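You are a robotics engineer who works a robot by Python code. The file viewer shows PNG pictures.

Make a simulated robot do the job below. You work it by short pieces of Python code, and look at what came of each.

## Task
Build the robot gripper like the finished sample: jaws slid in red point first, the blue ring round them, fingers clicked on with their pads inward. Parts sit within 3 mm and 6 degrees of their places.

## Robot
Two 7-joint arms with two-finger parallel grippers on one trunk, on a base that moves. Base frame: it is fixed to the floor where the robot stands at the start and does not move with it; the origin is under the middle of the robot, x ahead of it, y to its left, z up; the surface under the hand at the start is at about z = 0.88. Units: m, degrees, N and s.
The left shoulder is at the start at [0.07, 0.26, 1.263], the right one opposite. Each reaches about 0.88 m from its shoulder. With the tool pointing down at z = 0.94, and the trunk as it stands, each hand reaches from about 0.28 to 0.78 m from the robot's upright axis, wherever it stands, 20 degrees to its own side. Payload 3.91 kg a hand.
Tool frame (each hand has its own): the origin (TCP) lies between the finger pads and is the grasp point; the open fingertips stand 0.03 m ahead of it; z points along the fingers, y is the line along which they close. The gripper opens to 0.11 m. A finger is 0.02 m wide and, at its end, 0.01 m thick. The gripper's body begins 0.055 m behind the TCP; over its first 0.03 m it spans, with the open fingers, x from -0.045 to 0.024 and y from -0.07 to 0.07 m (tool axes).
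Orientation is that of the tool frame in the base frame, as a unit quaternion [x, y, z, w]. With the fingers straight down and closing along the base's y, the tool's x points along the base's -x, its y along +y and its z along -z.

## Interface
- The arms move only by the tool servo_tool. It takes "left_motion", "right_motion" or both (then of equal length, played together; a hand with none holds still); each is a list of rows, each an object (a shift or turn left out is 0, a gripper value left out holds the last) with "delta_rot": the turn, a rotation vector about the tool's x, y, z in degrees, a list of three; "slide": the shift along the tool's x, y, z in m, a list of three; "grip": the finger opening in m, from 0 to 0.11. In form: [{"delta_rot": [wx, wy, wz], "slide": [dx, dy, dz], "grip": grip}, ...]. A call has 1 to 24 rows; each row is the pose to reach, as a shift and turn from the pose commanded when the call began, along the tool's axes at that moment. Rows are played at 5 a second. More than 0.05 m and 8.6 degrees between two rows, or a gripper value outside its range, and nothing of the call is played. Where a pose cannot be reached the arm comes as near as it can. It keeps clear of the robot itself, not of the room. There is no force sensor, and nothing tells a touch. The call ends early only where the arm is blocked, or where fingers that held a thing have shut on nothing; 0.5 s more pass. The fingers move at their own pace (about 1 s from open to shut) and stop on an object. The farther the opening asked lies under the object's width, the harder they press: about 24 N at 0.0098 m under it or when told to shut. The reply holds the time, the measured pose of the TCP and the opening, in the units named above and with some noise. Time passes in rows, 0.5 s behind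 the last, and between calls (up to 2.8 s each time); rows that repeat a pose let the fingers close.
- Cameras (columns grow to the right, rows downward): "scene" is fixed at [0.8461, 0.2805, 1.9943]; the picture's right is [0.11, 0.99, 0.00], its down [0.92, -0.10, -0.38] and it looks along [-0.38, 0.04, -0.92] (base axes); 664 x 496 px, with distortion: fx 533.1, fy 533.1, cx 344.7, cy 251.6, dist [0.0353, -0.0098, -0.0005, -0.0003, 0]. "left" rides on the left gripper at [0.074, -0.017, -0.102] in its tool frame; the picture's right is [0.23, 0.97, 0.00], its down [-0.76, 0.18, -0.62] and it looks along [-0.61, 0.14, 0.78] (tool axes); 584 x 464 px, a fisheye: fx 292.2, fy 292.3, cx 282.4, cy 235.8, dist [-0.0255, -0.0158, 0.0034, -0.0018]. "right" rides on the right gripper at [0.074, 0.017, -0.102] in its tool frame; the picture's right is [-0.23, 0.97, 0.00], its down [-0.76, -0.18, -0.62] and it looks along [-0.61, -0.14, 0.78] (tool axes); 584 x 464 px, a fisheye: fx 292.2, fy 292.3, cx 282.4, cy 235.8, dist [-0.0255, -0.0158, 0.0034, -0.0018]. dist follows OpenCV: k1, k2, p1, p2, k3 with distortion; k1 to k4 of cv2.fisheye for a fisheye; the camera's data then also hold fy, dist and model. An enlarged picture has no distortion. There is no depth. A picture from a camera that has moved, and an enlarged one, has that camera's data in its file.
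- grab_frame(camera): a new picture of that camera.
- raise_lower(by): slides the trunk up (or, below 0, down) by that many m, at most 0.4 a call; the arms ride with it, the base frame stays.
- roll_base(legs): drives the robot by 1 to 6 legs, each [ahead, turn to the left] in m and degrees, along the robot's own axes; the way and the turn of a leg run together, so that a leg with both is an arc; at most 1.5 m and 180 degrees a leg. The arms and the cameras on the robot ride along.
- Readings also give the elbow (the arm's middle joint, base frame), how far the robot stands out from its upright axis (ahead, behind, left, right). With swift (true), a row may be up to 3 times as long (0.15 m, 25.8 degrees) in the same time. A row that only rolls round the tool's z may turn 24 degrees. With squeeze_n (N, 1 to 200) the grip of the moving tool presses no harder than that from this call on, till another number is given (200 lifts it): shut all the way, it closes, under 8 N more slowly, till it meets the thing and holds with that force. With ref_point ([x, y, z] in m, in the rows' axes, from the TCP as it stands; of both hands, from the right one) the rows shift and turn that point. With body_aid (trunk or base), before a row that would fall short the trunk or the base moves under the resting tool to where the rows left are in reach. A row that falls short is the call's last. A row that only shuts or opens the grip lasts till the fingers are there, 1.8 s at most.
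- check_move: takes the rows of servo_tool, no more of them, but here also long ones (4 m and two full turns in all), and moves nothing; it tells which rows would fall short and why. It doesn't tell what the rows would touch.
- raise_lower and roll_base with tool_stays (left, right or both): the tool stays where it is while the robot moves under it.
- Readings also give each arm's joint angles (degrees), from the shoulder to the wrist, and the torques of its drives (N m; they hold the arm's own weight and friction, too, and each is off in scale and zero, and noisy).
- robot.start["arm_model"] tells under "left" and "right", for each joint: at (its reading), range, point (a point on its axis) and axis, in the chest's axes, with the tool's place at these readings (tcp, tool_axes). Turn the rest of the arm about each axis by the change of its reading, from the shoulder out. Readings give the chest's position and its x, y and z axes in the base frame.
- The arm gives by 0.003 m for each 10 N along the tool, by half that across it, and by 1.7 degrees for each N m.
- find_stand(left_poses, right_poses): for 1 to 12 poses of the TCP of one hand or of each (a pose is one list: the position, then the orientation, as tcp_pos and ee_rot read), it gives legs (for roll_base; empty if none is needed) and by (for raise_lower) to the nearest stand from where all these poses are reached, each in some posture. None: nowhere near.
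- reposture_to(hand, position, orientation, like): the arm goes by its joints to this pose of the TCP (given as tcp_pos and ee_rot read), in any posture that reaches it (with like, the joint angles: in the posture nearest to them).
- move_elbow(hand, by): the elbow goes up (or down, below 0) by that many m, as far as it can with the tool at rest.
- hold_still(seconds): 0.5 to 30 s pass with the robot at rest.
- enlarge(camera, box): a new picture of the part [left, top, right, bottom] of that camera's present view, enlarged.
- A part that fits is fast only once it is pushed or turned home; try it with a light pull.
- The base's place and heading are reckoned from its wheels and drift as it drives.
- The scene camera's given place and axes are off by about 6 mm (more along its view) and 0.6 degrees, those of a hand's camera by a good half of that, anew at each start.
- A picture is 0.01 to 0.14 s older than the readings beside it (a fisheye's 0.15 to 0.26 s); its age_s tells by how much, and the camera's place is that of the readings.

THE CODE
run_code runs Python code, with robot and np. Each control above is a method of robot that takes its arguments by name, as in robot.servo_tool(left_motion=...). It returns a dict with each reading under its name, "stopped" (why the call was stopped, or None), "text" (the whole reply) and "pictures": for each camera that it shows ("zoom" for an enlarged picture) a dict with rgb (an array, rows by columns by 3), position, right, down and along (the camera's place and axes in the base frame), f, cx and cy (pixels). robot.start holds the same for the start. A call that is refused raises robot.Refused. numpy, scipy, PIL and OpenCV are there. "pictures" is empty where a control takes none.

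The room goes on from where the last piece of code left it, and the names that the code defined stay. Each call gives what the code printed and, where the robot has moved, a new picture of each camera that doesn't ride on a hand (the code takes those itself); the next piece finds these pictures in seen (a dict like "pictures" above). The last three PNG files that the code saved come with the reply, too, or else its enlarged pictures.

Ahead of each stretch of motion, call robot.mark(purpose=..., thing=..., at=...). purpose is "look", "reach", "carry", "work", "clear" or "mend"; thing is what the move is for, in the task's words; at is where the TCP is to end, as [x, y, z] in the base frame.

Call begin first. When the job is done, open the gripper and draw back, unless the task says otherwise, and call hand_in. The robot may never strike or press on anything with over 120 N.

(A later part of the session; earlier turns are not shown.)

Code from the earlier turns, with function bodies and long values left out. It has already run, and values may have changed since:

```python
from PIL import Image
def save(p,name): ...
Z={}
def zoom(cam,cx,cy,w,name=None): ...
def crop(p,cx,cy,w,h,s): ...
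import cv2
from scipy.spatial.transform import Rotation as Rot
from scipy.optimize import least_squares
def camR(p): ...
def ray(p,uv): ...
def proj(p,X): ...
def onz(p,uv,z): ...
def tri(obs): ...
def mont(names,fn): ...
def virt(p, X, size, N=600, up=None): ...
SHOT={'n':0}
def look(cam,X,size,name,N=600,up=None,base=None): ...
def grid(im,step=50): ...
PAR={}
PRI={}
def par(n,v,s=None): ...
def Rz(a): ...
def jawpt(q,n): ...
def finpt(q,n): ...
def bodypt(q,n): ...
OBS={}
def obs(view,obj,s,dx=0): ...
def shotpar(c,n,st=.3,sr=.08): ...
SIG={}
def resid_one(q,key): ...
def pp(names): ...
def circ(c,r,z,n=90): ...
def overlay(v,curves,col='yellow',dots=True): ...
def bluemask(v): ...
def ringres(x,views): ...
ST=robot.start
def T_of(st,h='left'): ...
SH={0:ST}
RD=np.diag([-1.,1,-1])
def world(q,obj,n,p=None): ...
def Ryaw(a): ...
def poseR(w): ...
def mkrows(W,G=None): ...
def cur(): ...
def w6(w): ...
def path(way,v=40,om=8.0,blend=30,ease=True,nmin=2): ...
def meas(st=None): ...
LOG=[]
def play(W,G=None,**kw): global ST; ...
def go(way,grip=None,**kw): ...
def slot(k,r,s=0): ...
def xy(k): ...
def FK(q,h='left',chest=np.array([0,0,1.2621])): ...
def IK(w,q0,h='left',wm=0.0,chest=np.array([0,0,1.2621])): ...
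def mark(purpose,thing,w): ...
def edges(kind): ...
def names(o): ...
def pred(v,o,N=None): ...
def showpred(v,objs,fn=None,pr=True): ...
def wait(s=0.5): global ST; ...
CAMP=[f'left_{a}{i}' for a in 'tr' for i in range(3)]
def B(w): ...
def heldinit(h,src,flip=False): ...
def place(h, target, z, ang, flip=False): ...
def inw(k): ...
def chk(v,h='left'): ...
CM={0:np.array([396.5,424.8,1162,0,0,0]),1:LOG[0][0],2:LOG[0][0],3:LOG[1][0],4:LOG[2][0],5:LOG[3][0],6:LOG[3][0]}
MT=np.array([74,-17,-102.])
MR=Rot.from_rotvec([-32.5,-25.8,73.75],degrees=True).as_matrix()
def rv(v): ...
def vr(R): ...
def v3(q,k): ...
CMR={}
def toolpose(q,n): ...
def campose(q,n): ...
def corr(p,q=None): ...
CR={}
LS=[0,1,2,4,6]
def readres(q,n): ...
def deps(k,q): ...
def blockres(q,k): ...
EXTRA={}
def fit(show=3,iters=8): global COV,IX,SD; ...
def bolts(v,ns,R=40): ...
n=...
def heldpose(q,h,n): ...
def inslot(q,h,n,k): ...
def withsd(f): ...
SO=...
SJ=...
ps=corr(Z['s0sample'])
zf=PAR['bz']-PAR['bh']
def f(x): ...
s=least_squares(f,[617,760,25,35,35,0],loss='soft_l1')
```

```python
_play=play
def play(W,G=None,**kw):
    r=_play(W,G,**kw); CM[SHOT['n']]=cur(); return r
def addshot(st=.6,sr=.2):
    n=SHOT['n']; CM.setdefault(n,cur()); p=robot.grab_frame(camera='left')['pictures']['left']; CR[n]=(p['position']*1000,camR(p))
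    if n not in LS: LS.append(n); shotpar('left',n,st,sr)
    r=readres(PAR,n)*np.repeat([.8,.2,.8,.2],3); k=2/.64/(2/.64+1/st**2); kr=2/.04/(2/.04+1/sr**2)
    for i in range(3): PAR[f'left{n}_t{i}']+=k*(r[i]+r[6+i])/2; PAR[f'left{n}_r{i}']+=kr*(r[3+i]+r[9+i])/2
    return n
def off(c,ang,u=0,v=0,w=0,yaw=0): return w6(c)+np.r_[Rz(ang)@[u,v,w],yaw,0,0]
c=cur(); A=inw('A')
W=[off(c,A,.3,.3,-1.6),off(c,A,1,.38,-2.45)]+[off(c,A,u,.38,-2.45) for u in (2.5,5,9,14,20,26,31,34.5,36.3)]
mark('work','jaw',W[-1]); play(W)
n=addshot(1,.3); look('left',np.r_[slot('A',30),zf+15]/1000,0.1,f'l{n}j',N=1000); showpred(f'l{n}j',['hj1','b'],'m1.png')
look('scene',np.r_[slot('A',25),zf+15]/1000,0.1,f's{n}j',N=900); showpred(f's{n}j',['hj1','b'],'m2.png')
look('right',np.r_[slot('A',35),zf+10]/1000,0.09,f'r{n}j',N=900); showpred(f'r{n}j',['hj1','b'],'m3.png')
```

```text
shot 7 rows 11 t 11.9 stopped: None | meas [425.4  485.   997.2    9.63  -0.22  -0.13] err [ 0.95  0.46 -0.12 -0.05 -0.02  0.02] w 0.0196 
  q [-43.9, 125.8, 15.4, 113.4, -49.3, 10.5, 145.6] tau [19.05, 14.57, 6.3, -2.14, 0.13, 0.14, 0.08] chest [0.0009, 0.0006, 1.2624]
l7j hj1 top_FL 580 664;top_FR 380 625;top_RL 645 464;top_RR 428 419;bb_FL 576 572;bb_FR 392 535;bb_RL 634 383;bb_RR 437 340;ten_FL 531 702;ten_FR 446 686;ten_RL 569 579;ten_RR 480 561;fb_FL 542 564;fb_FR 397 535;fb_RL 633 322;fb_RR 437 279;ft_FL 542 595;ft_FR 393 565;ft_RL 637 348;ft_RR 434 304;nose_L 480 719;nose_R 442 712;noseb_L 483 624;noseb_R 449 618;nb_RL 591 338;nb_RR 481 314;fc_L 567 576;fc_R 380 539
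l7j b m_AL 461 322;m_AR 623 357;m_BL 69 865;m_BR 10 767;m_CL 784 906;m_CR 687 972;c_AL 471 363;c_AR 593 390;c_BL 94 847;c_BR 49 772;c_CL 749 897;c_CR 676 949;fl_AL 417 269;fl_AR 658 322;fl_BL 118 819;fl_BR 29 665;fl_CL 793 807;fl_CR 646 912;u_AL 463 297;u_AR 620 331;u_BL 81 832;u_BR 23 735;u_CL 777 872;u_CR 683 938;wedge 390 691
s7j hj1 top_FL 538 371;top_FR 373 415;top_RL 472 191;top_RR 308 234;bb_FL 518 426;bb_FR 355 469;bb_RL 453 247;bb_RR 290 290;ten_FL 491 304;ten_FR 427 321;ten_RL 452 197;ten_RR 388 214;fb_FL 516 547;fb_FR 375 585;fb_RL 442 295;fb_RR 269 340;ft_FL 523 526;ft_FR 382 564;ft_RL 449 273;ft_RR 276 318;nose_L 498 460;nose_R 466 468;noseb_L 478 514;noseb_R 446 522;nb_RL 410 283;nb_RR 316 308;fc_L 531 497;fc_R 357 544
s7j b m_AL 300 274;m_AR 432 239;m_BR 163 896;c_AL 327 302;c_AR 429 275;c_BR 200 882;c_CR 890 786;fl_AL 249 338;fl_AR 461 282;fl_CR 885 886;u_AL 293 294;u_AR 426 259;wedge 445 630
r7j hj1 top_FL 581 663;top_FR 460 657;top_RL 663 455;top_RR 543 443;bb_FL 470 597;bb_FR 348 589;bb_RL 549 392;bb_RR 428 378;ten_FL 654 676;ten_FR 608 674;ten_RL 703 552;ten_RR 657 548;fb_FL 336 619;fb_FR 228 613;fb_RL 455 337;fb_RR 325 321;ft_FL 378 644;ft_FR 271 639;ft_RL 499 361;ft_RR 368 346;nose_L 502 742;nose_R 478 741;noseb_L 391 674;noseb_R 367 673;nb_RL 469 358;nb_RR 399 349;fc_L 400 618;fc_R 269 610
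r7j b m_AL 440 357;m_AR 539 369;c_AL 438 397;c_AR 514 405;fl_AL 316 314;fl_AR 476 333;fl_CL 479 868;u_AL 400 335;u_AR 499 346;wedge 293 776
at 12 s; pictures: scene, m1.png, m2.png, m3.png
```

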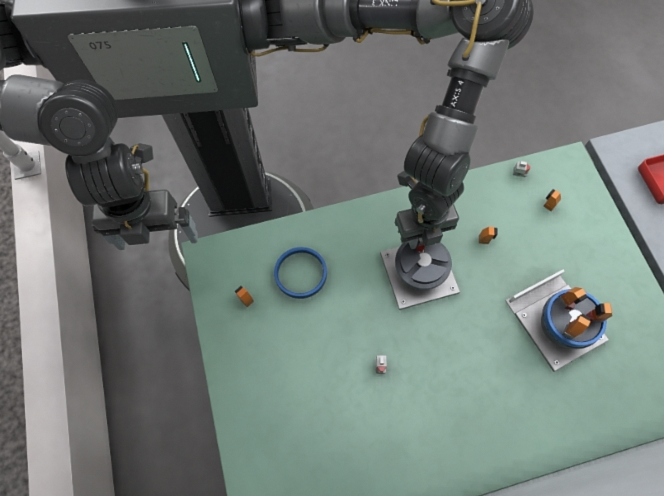

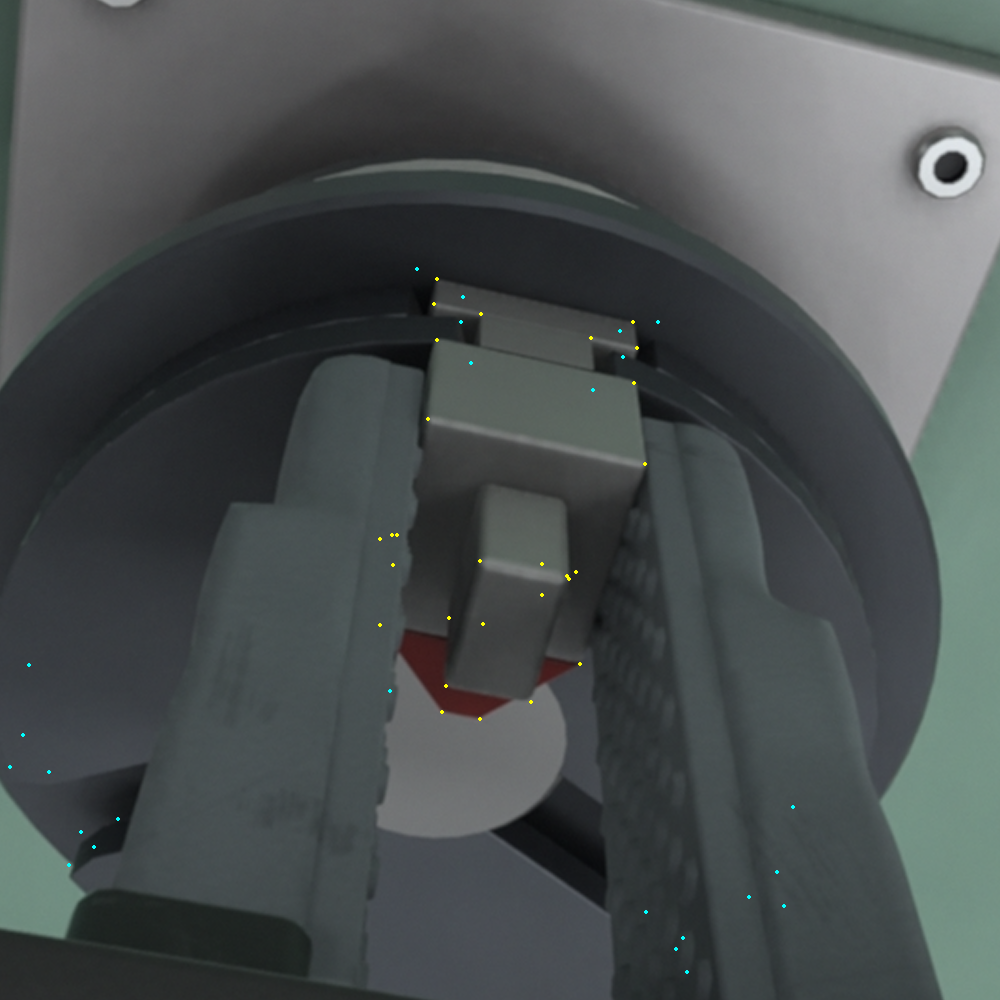

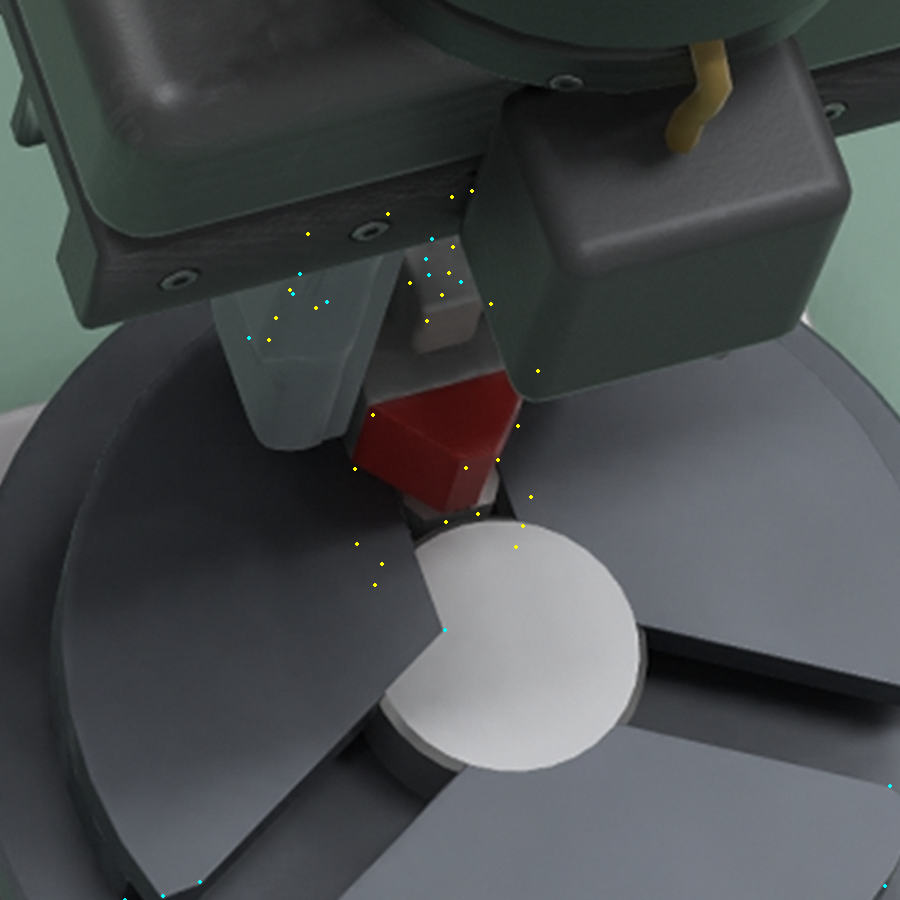

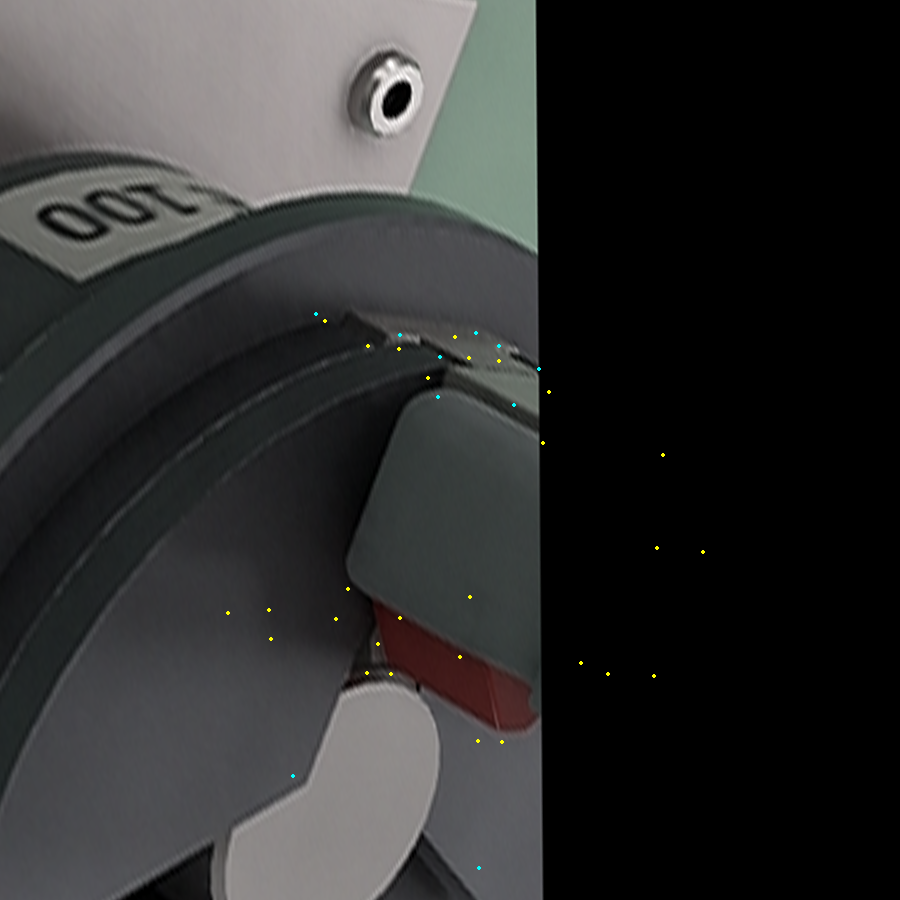

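```python
obs('s7j','hj1','top_FR 370 406;bb_FR 352 459;nose_R 463 459;noseb_R 442 513;noseb_L 476 506'); obs('l7j','b','m_BL 70 877;c_BL 95 858'); bolts('l7j',['p2'],30)
SIG['s7j']=SIG['l7j']=2
fit(3); withsd(lambda q:inslot(q,'hj1',7,'A')); print(v3(PAR,'left7_t'),v3(PAR,'left7_r'),v3(PAR,'left6_t'),v3(PAR,'cmd_t'))
look('scene',np.r_[slot('A',16),zf+13]/1000,0.04,'tmp',N=800)
b=(PAR['bx'],PAR['by']);bz=PAR['bz']
def bright(a,g=.6): return (255*(a/255.)**g).astype(np.uint8)
Image.fromarray(np.hstack([bright(Z['tmp']['rgb']),bright(overlay('tmp',[circ(b,15.8,bz-1,60)]))])).save('m1.png')
Image.fromarray(bright(overlay('s7j',[circ(b,15.8,bz-1,60),circ(b,15.8,zf,60),circ(b,49.5,bz,160)]))).save('m2.png')
Image.fromarray(bright(overlay('l7j',[circ(b,14.8,bz,60),circ(b,49.5,zf,160),circ(b,49.5,bz,160),circ(b,58.5,zf,160)]))).save('m3.png')
```

```text
l7j p2 pred [958. 152.] found [950.5 167.1] [ 31  29 709]
('s7j', 'hj1') rms 1.3 mean [-0.6 -0.1] []
('l7j', 'b') rms 2.0 mean [-1.9 -0.6] []
('l7j', 'pt') rms 3.4 mean [ 1.6 -3. ] []
rel (inward,left,up,roll,pitch,yaw) [-37.06  -0.08  -0.63   0.02   0.27  -0.01] +- [0.15 0.13 0.29 0.16 0.19 0.18]
[-0.5107 -0.1891 -0.4993] [ 0.0024  0.1769 -0.1164] [0.6298 0.085  0.288 ] [0.4738 0.2904 0.2024]
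at 12 s; pictures: m1.png, m2.png, m3.png
```

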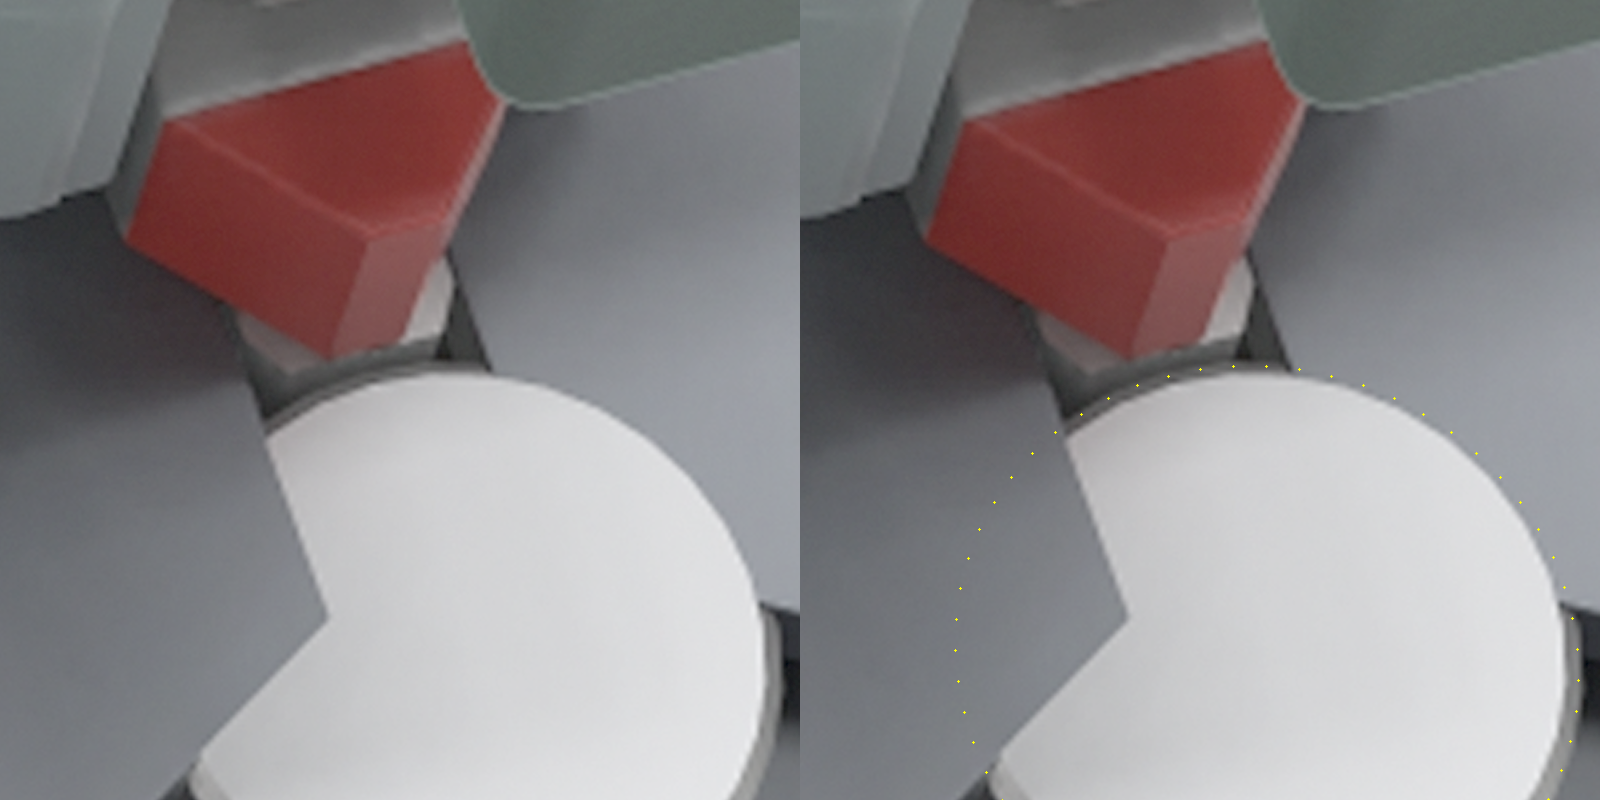

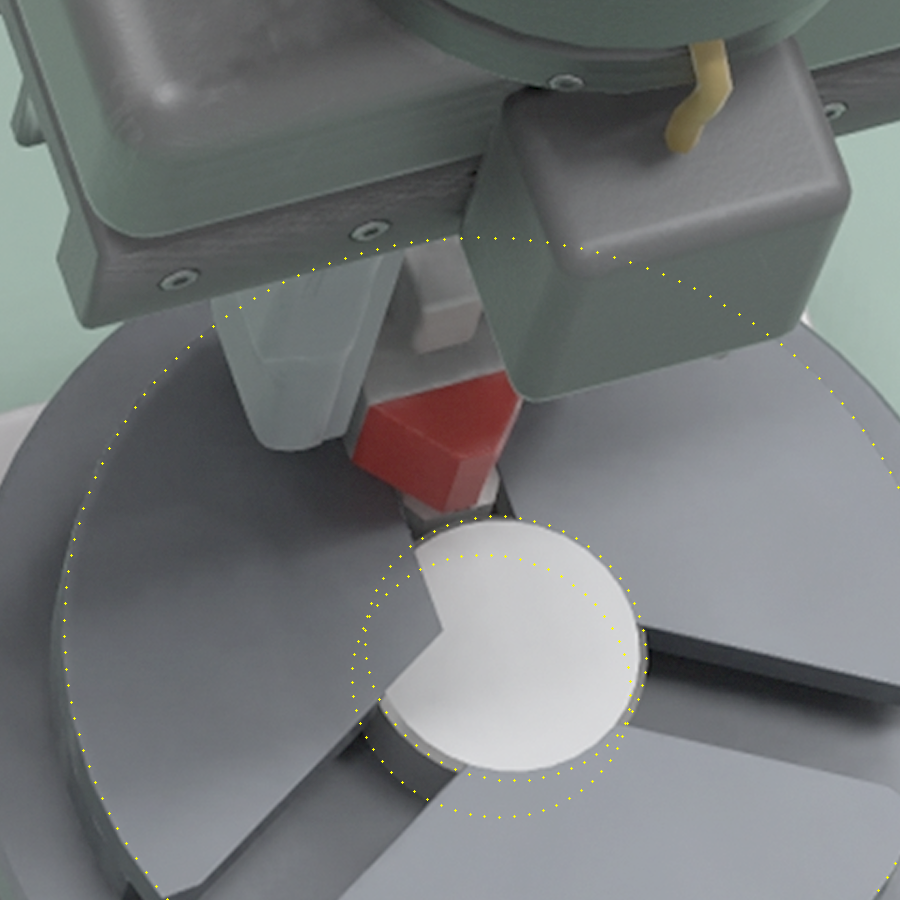

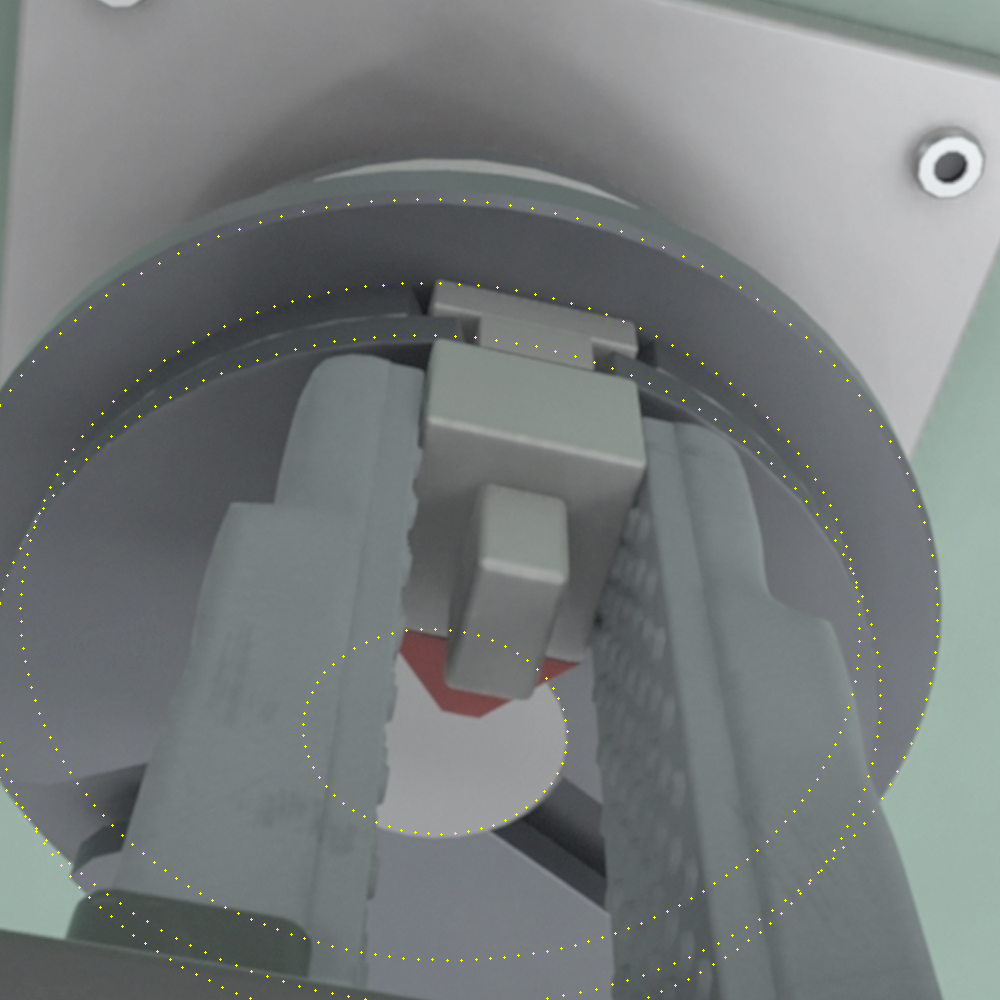

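```python
c=cur(); W=[off(c,A,1.2,0,.1),off(c,A,2.0,0,.1)]
mark('work','jaw',W[-1]); play(W)
n=addshot(1,.4); look('scene',np.r_[slot('A',25),zf+15]/1000,0.1,f's{n}j',N=900); showpred(f's{n}j',['hj1'],pr=False); save(Z[f's{n}j'],'m2.png')
look('scene',np.r_[slot('A',16),zf+13]/1000,0.04,'tmp2',N=800)
Image.fromarray(np.hstack([bright(Z['tmp']['rgb']),bright(Z['tmp2']['rgb'])])).save('m1.png')
```

```text
shot 8 rows 2 t 12.5 stopped: None | meas [425.5  485.   997.3    9.76  -0.12   0.1 ] err [-0.92  0.12 -0.12  0.07  0.08  0.25] w 0.0196 
  q [-44.1, 126.0, 15.5, 113.1, -49.3, 10.9, 145.6] tau [21.13, 15.85, 8.11, -3.49, 0.45, -0.47, 0.11] chest [0.0006, 0.0009, 1.2624]
at 13 s; pictures: scene, m2.png, m1.png
```

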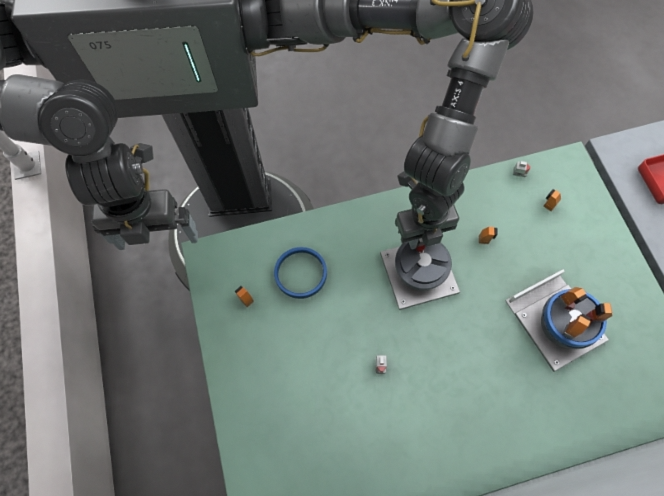

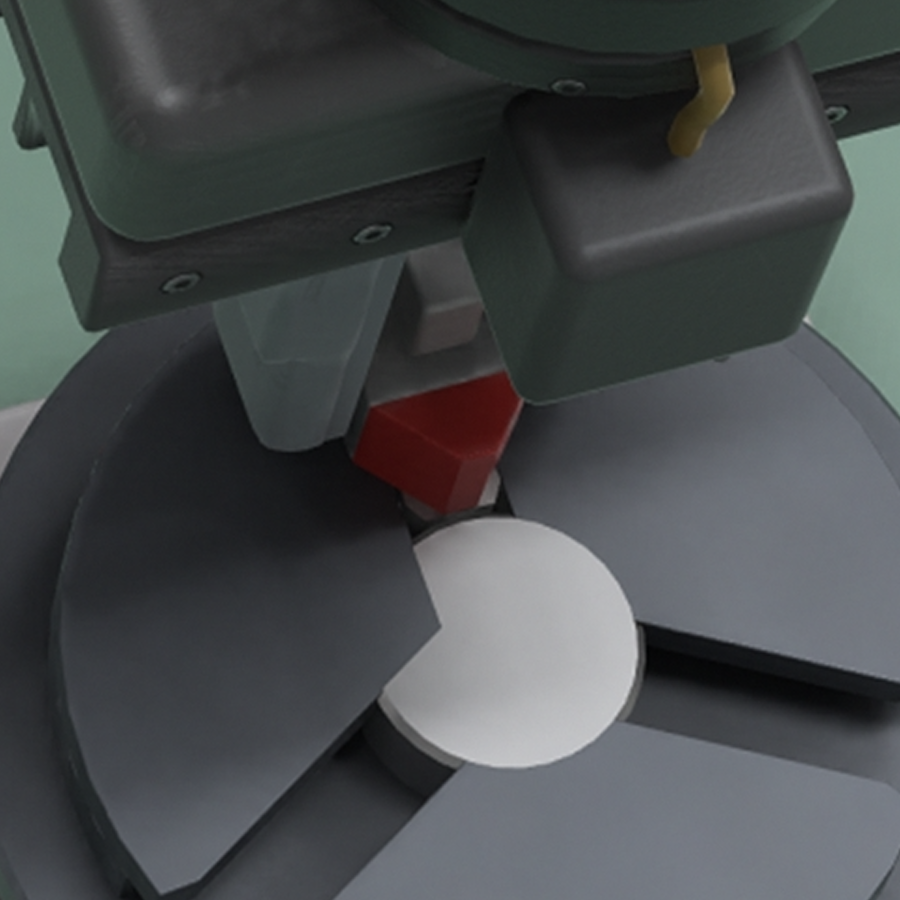

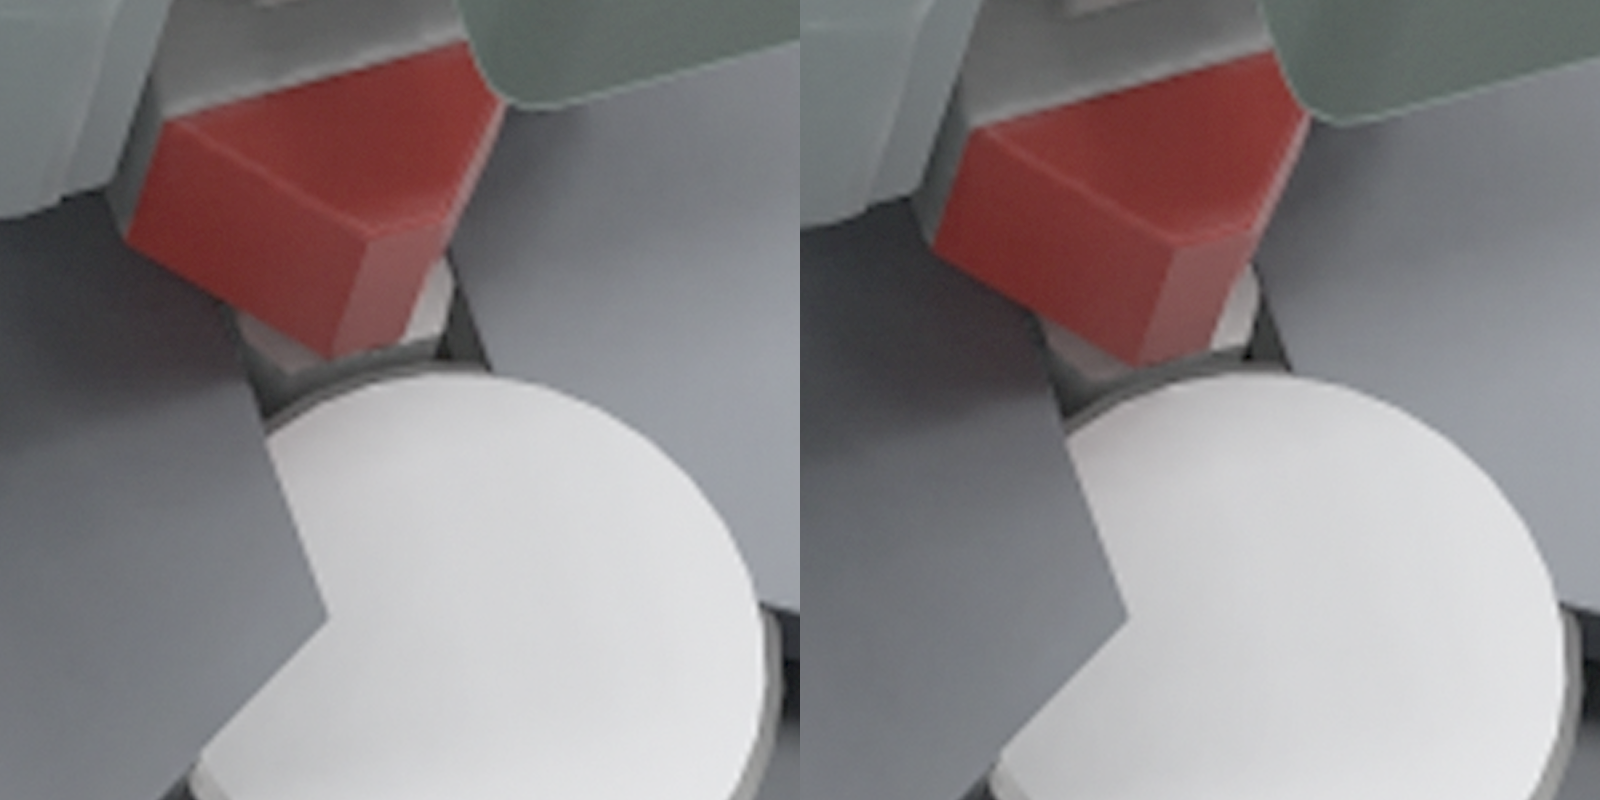

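```python
def B(w): return w6(w)-np.r_[v3(PAR,'cmd_t'),0,0,0]
zg=PAR['zt']+47; a=PAR['j3a']-180; c=cur()
W=path([off(c,A,0,0,62),B([*xy('j3'),zg+75,a]),B([*xy('j3'),zg,a])],blend=30,v=42,om=8.4)
print(len(W)); r=robot.check_move(left_motion=mkrows(W)); print(r['text'])
if 'every row' in r['text']:
    mark('clear','jaw',c); play([c],[48])
    mark('reach','jaw',W[-1]); play(W)
    n=addshot(); look('left',np.r_[xy('j3'),903]/1000,0.08,f'l{n}j',N=900); a1=showpred(f'l{n}j',['j3','g'])
    Image.fromarray(bright(np.hstack([grid(Z[f'l{n}j']['rgb']),a1]),.8)).save('m1.png')
    look('scene',np.r_[slot('A',35),zf+22]/1000,0.07,f's{n}A',N=600); save(Z[f's{n}A'],'m2.png')
```

```text
19
every row is in reach
shot 9 rows 1 t 13.4 stopped: None | meas [427.8  485.1  997.6    9.64  -0.2   -0.36] err [ 1.38  0.22  0.18 -0.04  0.   -0.21] w 0.0484 
  q [-44.0, 125.8, 15.5, 113.1, -49.1, 10.6, 145.5] tau [20.06, 13.47, 6.06, -1.51, 0.06, 0.13, 0.1] chest [0.0007, 0.0008, 1.2624]
shot 10 rows 19 t 17.8 stopped: None | meas [ 230.5   768.9   928.2  -109.22    0.13   -0.19] err [ 0.57 -0.16  1.17 -0.08  0.13 -0.19] w 0.0484 
  q [-8.5, 107.8, -49.0, 82.8, -33.4, 23.6, -20.6] tau [7.48, 33.04, 3.41, -3.15, 0.14, 0.05, 0.11] chest [0.0002, 0.0017, 1.2638]
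l10j j3 top_FL 360 375;top_FR 589 423;top_RL 307 594;top_RR 520 635;bb_FL 368 293;bb_FR 576 338;bb_RL 319 499;bb_RR 514 538;ten_FL 417 517;ten_FR 512 536;ten_RL 381 651;ten_RR 471 668;fb_FL 407 149;fb_FR 579 188;fb_RL 321 426;fb_RR 515 466;ft_FL 405 173;ft_FR 583 213;ft_RL 317 457;ft_RR 518 498;nose_L 479 300;nose_R 525 310;noseb_L 476 223;noseb_R 518 232;nb_RL 363 467;nb_RR 472 489;fc_L 377 199;fc_R 595 247
l10j g Nn 190 293;Nf 158 475;Pn 731 409;Pf 668 578
at 18 s; pictures: scene, m1.png, m2.png
```

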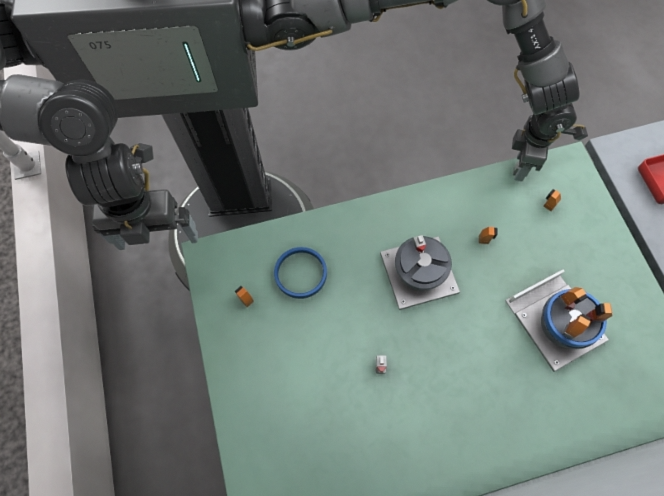

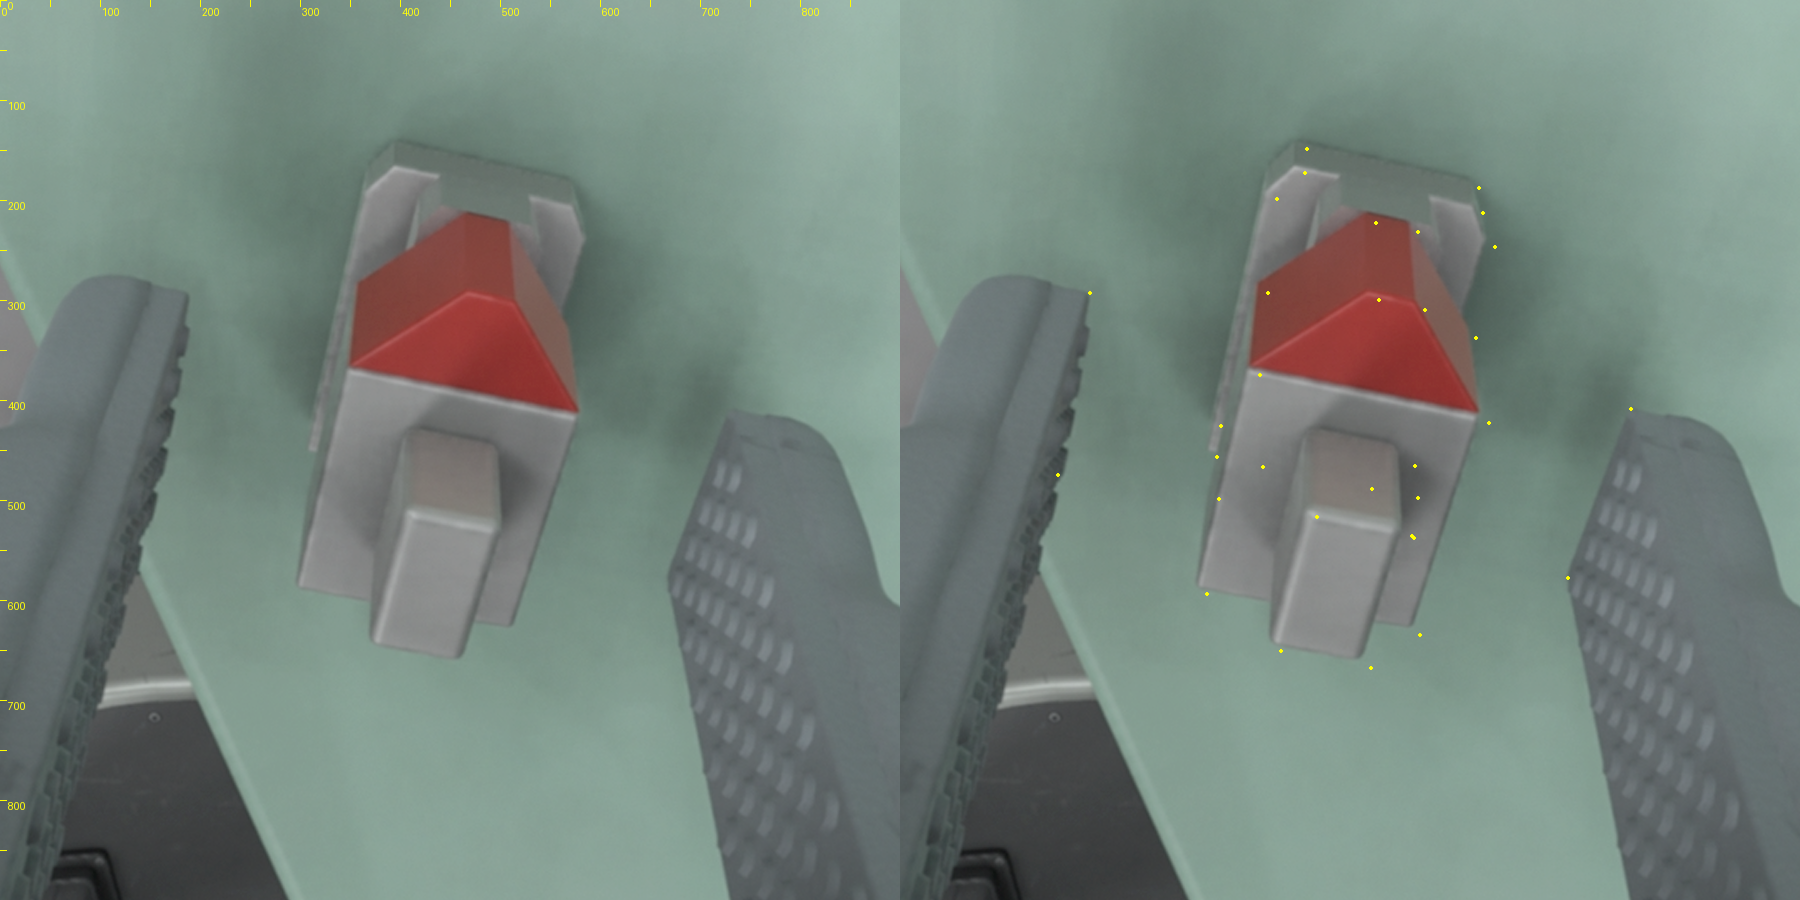

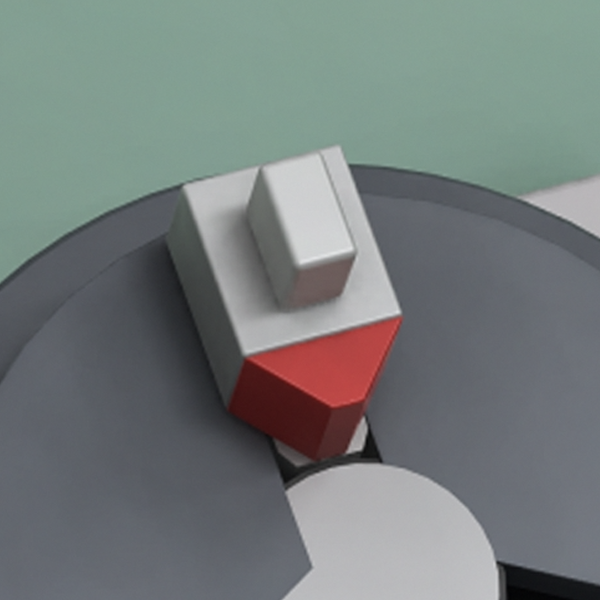

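```python
obs('l10j','j3','top_FL 348 367;top_FR 579 413;top_RL 296 586;top_RR 513 627;bb_FL 357 284;nose_L 468 292;nose_R 514 301;noseb_L 467 212;noseb_R 509 221;fb_FL 396 139;fb_FR 570 179;ft_FL 393 166;ft_FR 574 205;fc_L 365 191;fc_R 585 239;ft_RL 308 450;ten_FL 405 510;ten_FR 502 528;ten_RL 370 644;ten_RR 463 660'); SIG['l10j']=2
def seated(o,k,r=36.6):
    p=slot(k,r); par(o+'x',p[0],3);par(o+'y',p[1],3);par(o+'a',inw(k),3);par(o+'z',PAR['bz']-PAR['bh'],3)
    EXTRA[o]=lambda q:np.array([(q[o+'z']-q['bz']+q['bh'])/.1])
def jrel(q,o,k): 
    Rs=Rz(q['ba']+120*'ABC'.index(k)+180); return np.r_[Rs.T@[q[o+'x']-q['bx'],q[o+'y']-q['by'],q[o+'z']-q['bz']+q['bh']],(q[o+'a']-q['ba']-120*'ABC'.index(k))%360-180]
seated('jA','A')
obs('s10A','jA','top_RR 183 185;top_RL 339 145;top_FL 402 317;top_FR 246 357;bb_FR 228 409;nose_R 333 408;nose_L 364 401;noseb_R 315 460;noseb_L 346 453;ten_RR 261 166;ten_RL 322 151;ten_FL 357 252;ten_FR 297 268')
fit(2); withsd(lambda q:jrel(q,'jA','A')); pp(CAMP+['zt','bx','by','bz','ba','bh']); print(v3(PAR,'left10_t'))
mark('reach','jaw',cur()); play([cur()],[0]); n=addshot(); heldinit('hj2','j3',True)
zf=PAR['bz']-PAR['bh']; Bd=inw('B')
w2=place('hj2',slot('B',73),zf+3,Bd); w1=place('hj2',slot('B',80),zf+62,Bd); c=cur()
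W=path([c+[0,0,70,0,0,0],B([*slot('B',-130),w1[2],-72]),B(w1),B(w2)],blend=28,v=42,om=8.4); print(len(W),w2)
r=robot.check_move(left_motion=mkrows(W)); print(r['text'])
if 'every row' in r['text'] and 0.018<ST['left_width']<0.021:
    mark('carry','jaw',w2); play(W)
    n=addshot(); look('left',np.r_[slot('B',35),zf+10]/1000,0.13,f'l{n}j',N=1200); Z[f'l{n}j']['rgb']=bright(Z[f'l{n}j']['rgb'],.7); showpred(f'l{n}j',['hj2','b','jA'],'m1.png'); Image.fromarray(grid(Z[f'l{n}j']['rgb'])).save('m2.png')
    look('scene',np.r_[slot('B',60),zf+10]/1000,0.09,f's{n}j',N=800); a1=showpred(f's{n}j',['hj2','b'])
    look('right',np.r_[slot('B',55),zf+10]/1000,0.09,f'r{n}j',N=800); a2=showpred(f'r{n}j',['hj2','b']); Image.fromarray(np.hstack([a2,a1])).save('m3.png')
```

```text
('l10j', 'j3') rms 1.5 mean [0. 0.] []
('s10A', 'jA') rms 0.9 mean [ 0. -0.] []
rel (inward,left,up,roll,pitch,yaw) [-36.19   0.01  -0.    -0.22] +- [0.11 0.1  0.1  0.22]
left_t0=-0.04±0.25; left_t1=-1.65±0.37; left_t2=-1.62±0.46; left_r0=-0.11±0.08; left_r1=-0.01±0.08; left_r2=-0.29±0.07; zt=879.99±0.58; bx=460.80±0.29; by=491.02±0.27; bz=962.72±0.56; ba=189.76±0.08; bh=12.68±0.16
[-0.0366 -0.5662  0.106 ]
shot 11 rows 1 t 19.3 stopped: None | meas [ 230.9   769.1   928.   -109.22    0.13   -0.19] err [ 0.97  0.04  0.97 -0.08  0.13 -0.19] w 0.0195 
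  q [-8.5, 107.8, -48.9, 82.7, -33.4, 23.6, -20.6] tau [7.89, 34.11, 3.83, -3.5, 0.08, 0.07, 0.12] chest [0.0003, 0.0018, 1.2638]
hj2 [ -0.65    -0.7407 -47.5397]
16 [ 507.9027  434.4035 1000.579   -50.2377]
every row is in reach
shot 12 rows 16 t 23.0 stopped: None | meas [ 509.6   433.3  1001.2   -50.16    0.05    0.1 ] err [ 2.02 -0.87  0.87  0.08  0.05  0.1 ] w 0.0195 
  q [-54.5, 138.5, 24.4, 101.6, -46.3, 18.0, 91.6] tau [26.66, 9.48, 5.81, -2.62, -0.01, 0.25, 0.08] chest [0.0, 0.0003, 1.261]
l12j hj2 top_FL 452 916;top_FR 646 960;top_RL 398 1114;top_RR 585 1154;bb_FL 461 845;bb_FR 635 886;bb_RL 412 1026;bb_RR 581 1063;ten_FL 497 1044;ten_FR 579 1062;ten_RL 461 1169;ten_RR 541 1185;fb_FL 497 727;fb_FR 638 761;fb_RL 417 961;fb_RR 583 998;ft_FL 495 747;ft_FR 642 782;ft_RL 412 988;ft_RR 585 1026;nose_L 554 853;nose_R 593 862;noseb_L 553 788;noseb_R 587 796;nb_RL 452 997;nb_RR 546 1018;fc_L 472 767;fc_R 651 810
l12j b m_BL 646 758;m_BR 505 723;m_CL 1168 88;m_CR 1191 251;c_BL 640 720;c_BR 531 693;c_CL 1130 119;c_CR 1148 243;fl_AL 283 46;fl_BL 680 719;fl_BR 470 667;fl_CL 1099 56;fl_CR 1135 296;u_BL 643 739;u_BR 507 706;u_CL 1143 94;u_CR 1166 250;wedge 635 317
l12j jA top_FL 608 9;top_FR 445 179;bb_FL 600 35;bb_FR 457 185;bb_RR 282 4;ten_FR 448 72;fb_FL 645 127;fb_FR 532 243;fb_RR 301 30;ft_FL 650 123;ft_FR 532 243;ft_RR 291 21;nose_L 615 158;nose_R 583 190;noseb_L 606 166;noseb_R 579 195;fc_L 643 85;fc_R 497 235
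s12j hj2 top_FL 333 267;top_FR 464 382;top_RL 197 406;top_RR 328 522;bb_FL 318 315;bb_FR 447 428;bb_RL 184 453;bb_RR 314 567;ten_FL 359 289;ten_FR 410 334;ten_RL 279 372;ten_RR 330 417;fb_FL 366 310;fb_FR 477 408;fb_RL 168 489;fb_RR 305 610;ft_FL 372 292;ft_FR 483 389;ft_RL 173 471;ft_RR 311 593;nose_L 438 259;nose_R 463 281;noseb_L 422 307;noseb_R 447 329;nb_RL 204 499;nb_RR 279 565;fc_L 341 299;fc_R 478 419
s12j b m_BL 505 351;m_BR 400 259;c_BL 516 315;c_BR 436 245;fl_BL 529 409;fl_BR 362 263;u_BL 499 367;u_BR 394 276;wedge 672 2
r12j hj2 top_FL 463 486;top_FR 479 618;top_RL 305 593;top_RR 325 725;bb_FL 366 422;bb_FR 384 554;bb_RL 209 526;bb_RR 231 658;ten_FL 519 601;ten_FR 525 653;ten_RL 427 666;ten_RR 434 717;fb_FL 343 337;fb_FR 359 451;fb_RL 125 464;fb_RR 150 605;ft_FL 380 361;ft_FR 395 475;ft_RL 161 490;ft_RR 186 630;nose_L 529 499;nose_R 532 525;noseb_L 432 436;noseb_R 435 462;nb_RL 167 522;nb_RR 180 599;fc_L 358 361;fc_R 377 501
r12j b m_BL 440 464;m_BR 427 356;c_BL 465 434;c_BR 455 351;fl_BL 377 442;fl_BR 354 271;fl_CR 762 414;u_BL 406 442;u_BR 392 335;wedge 717 178
at 23 s; pictures: scene, m1.png, m2.png, m3.png
```

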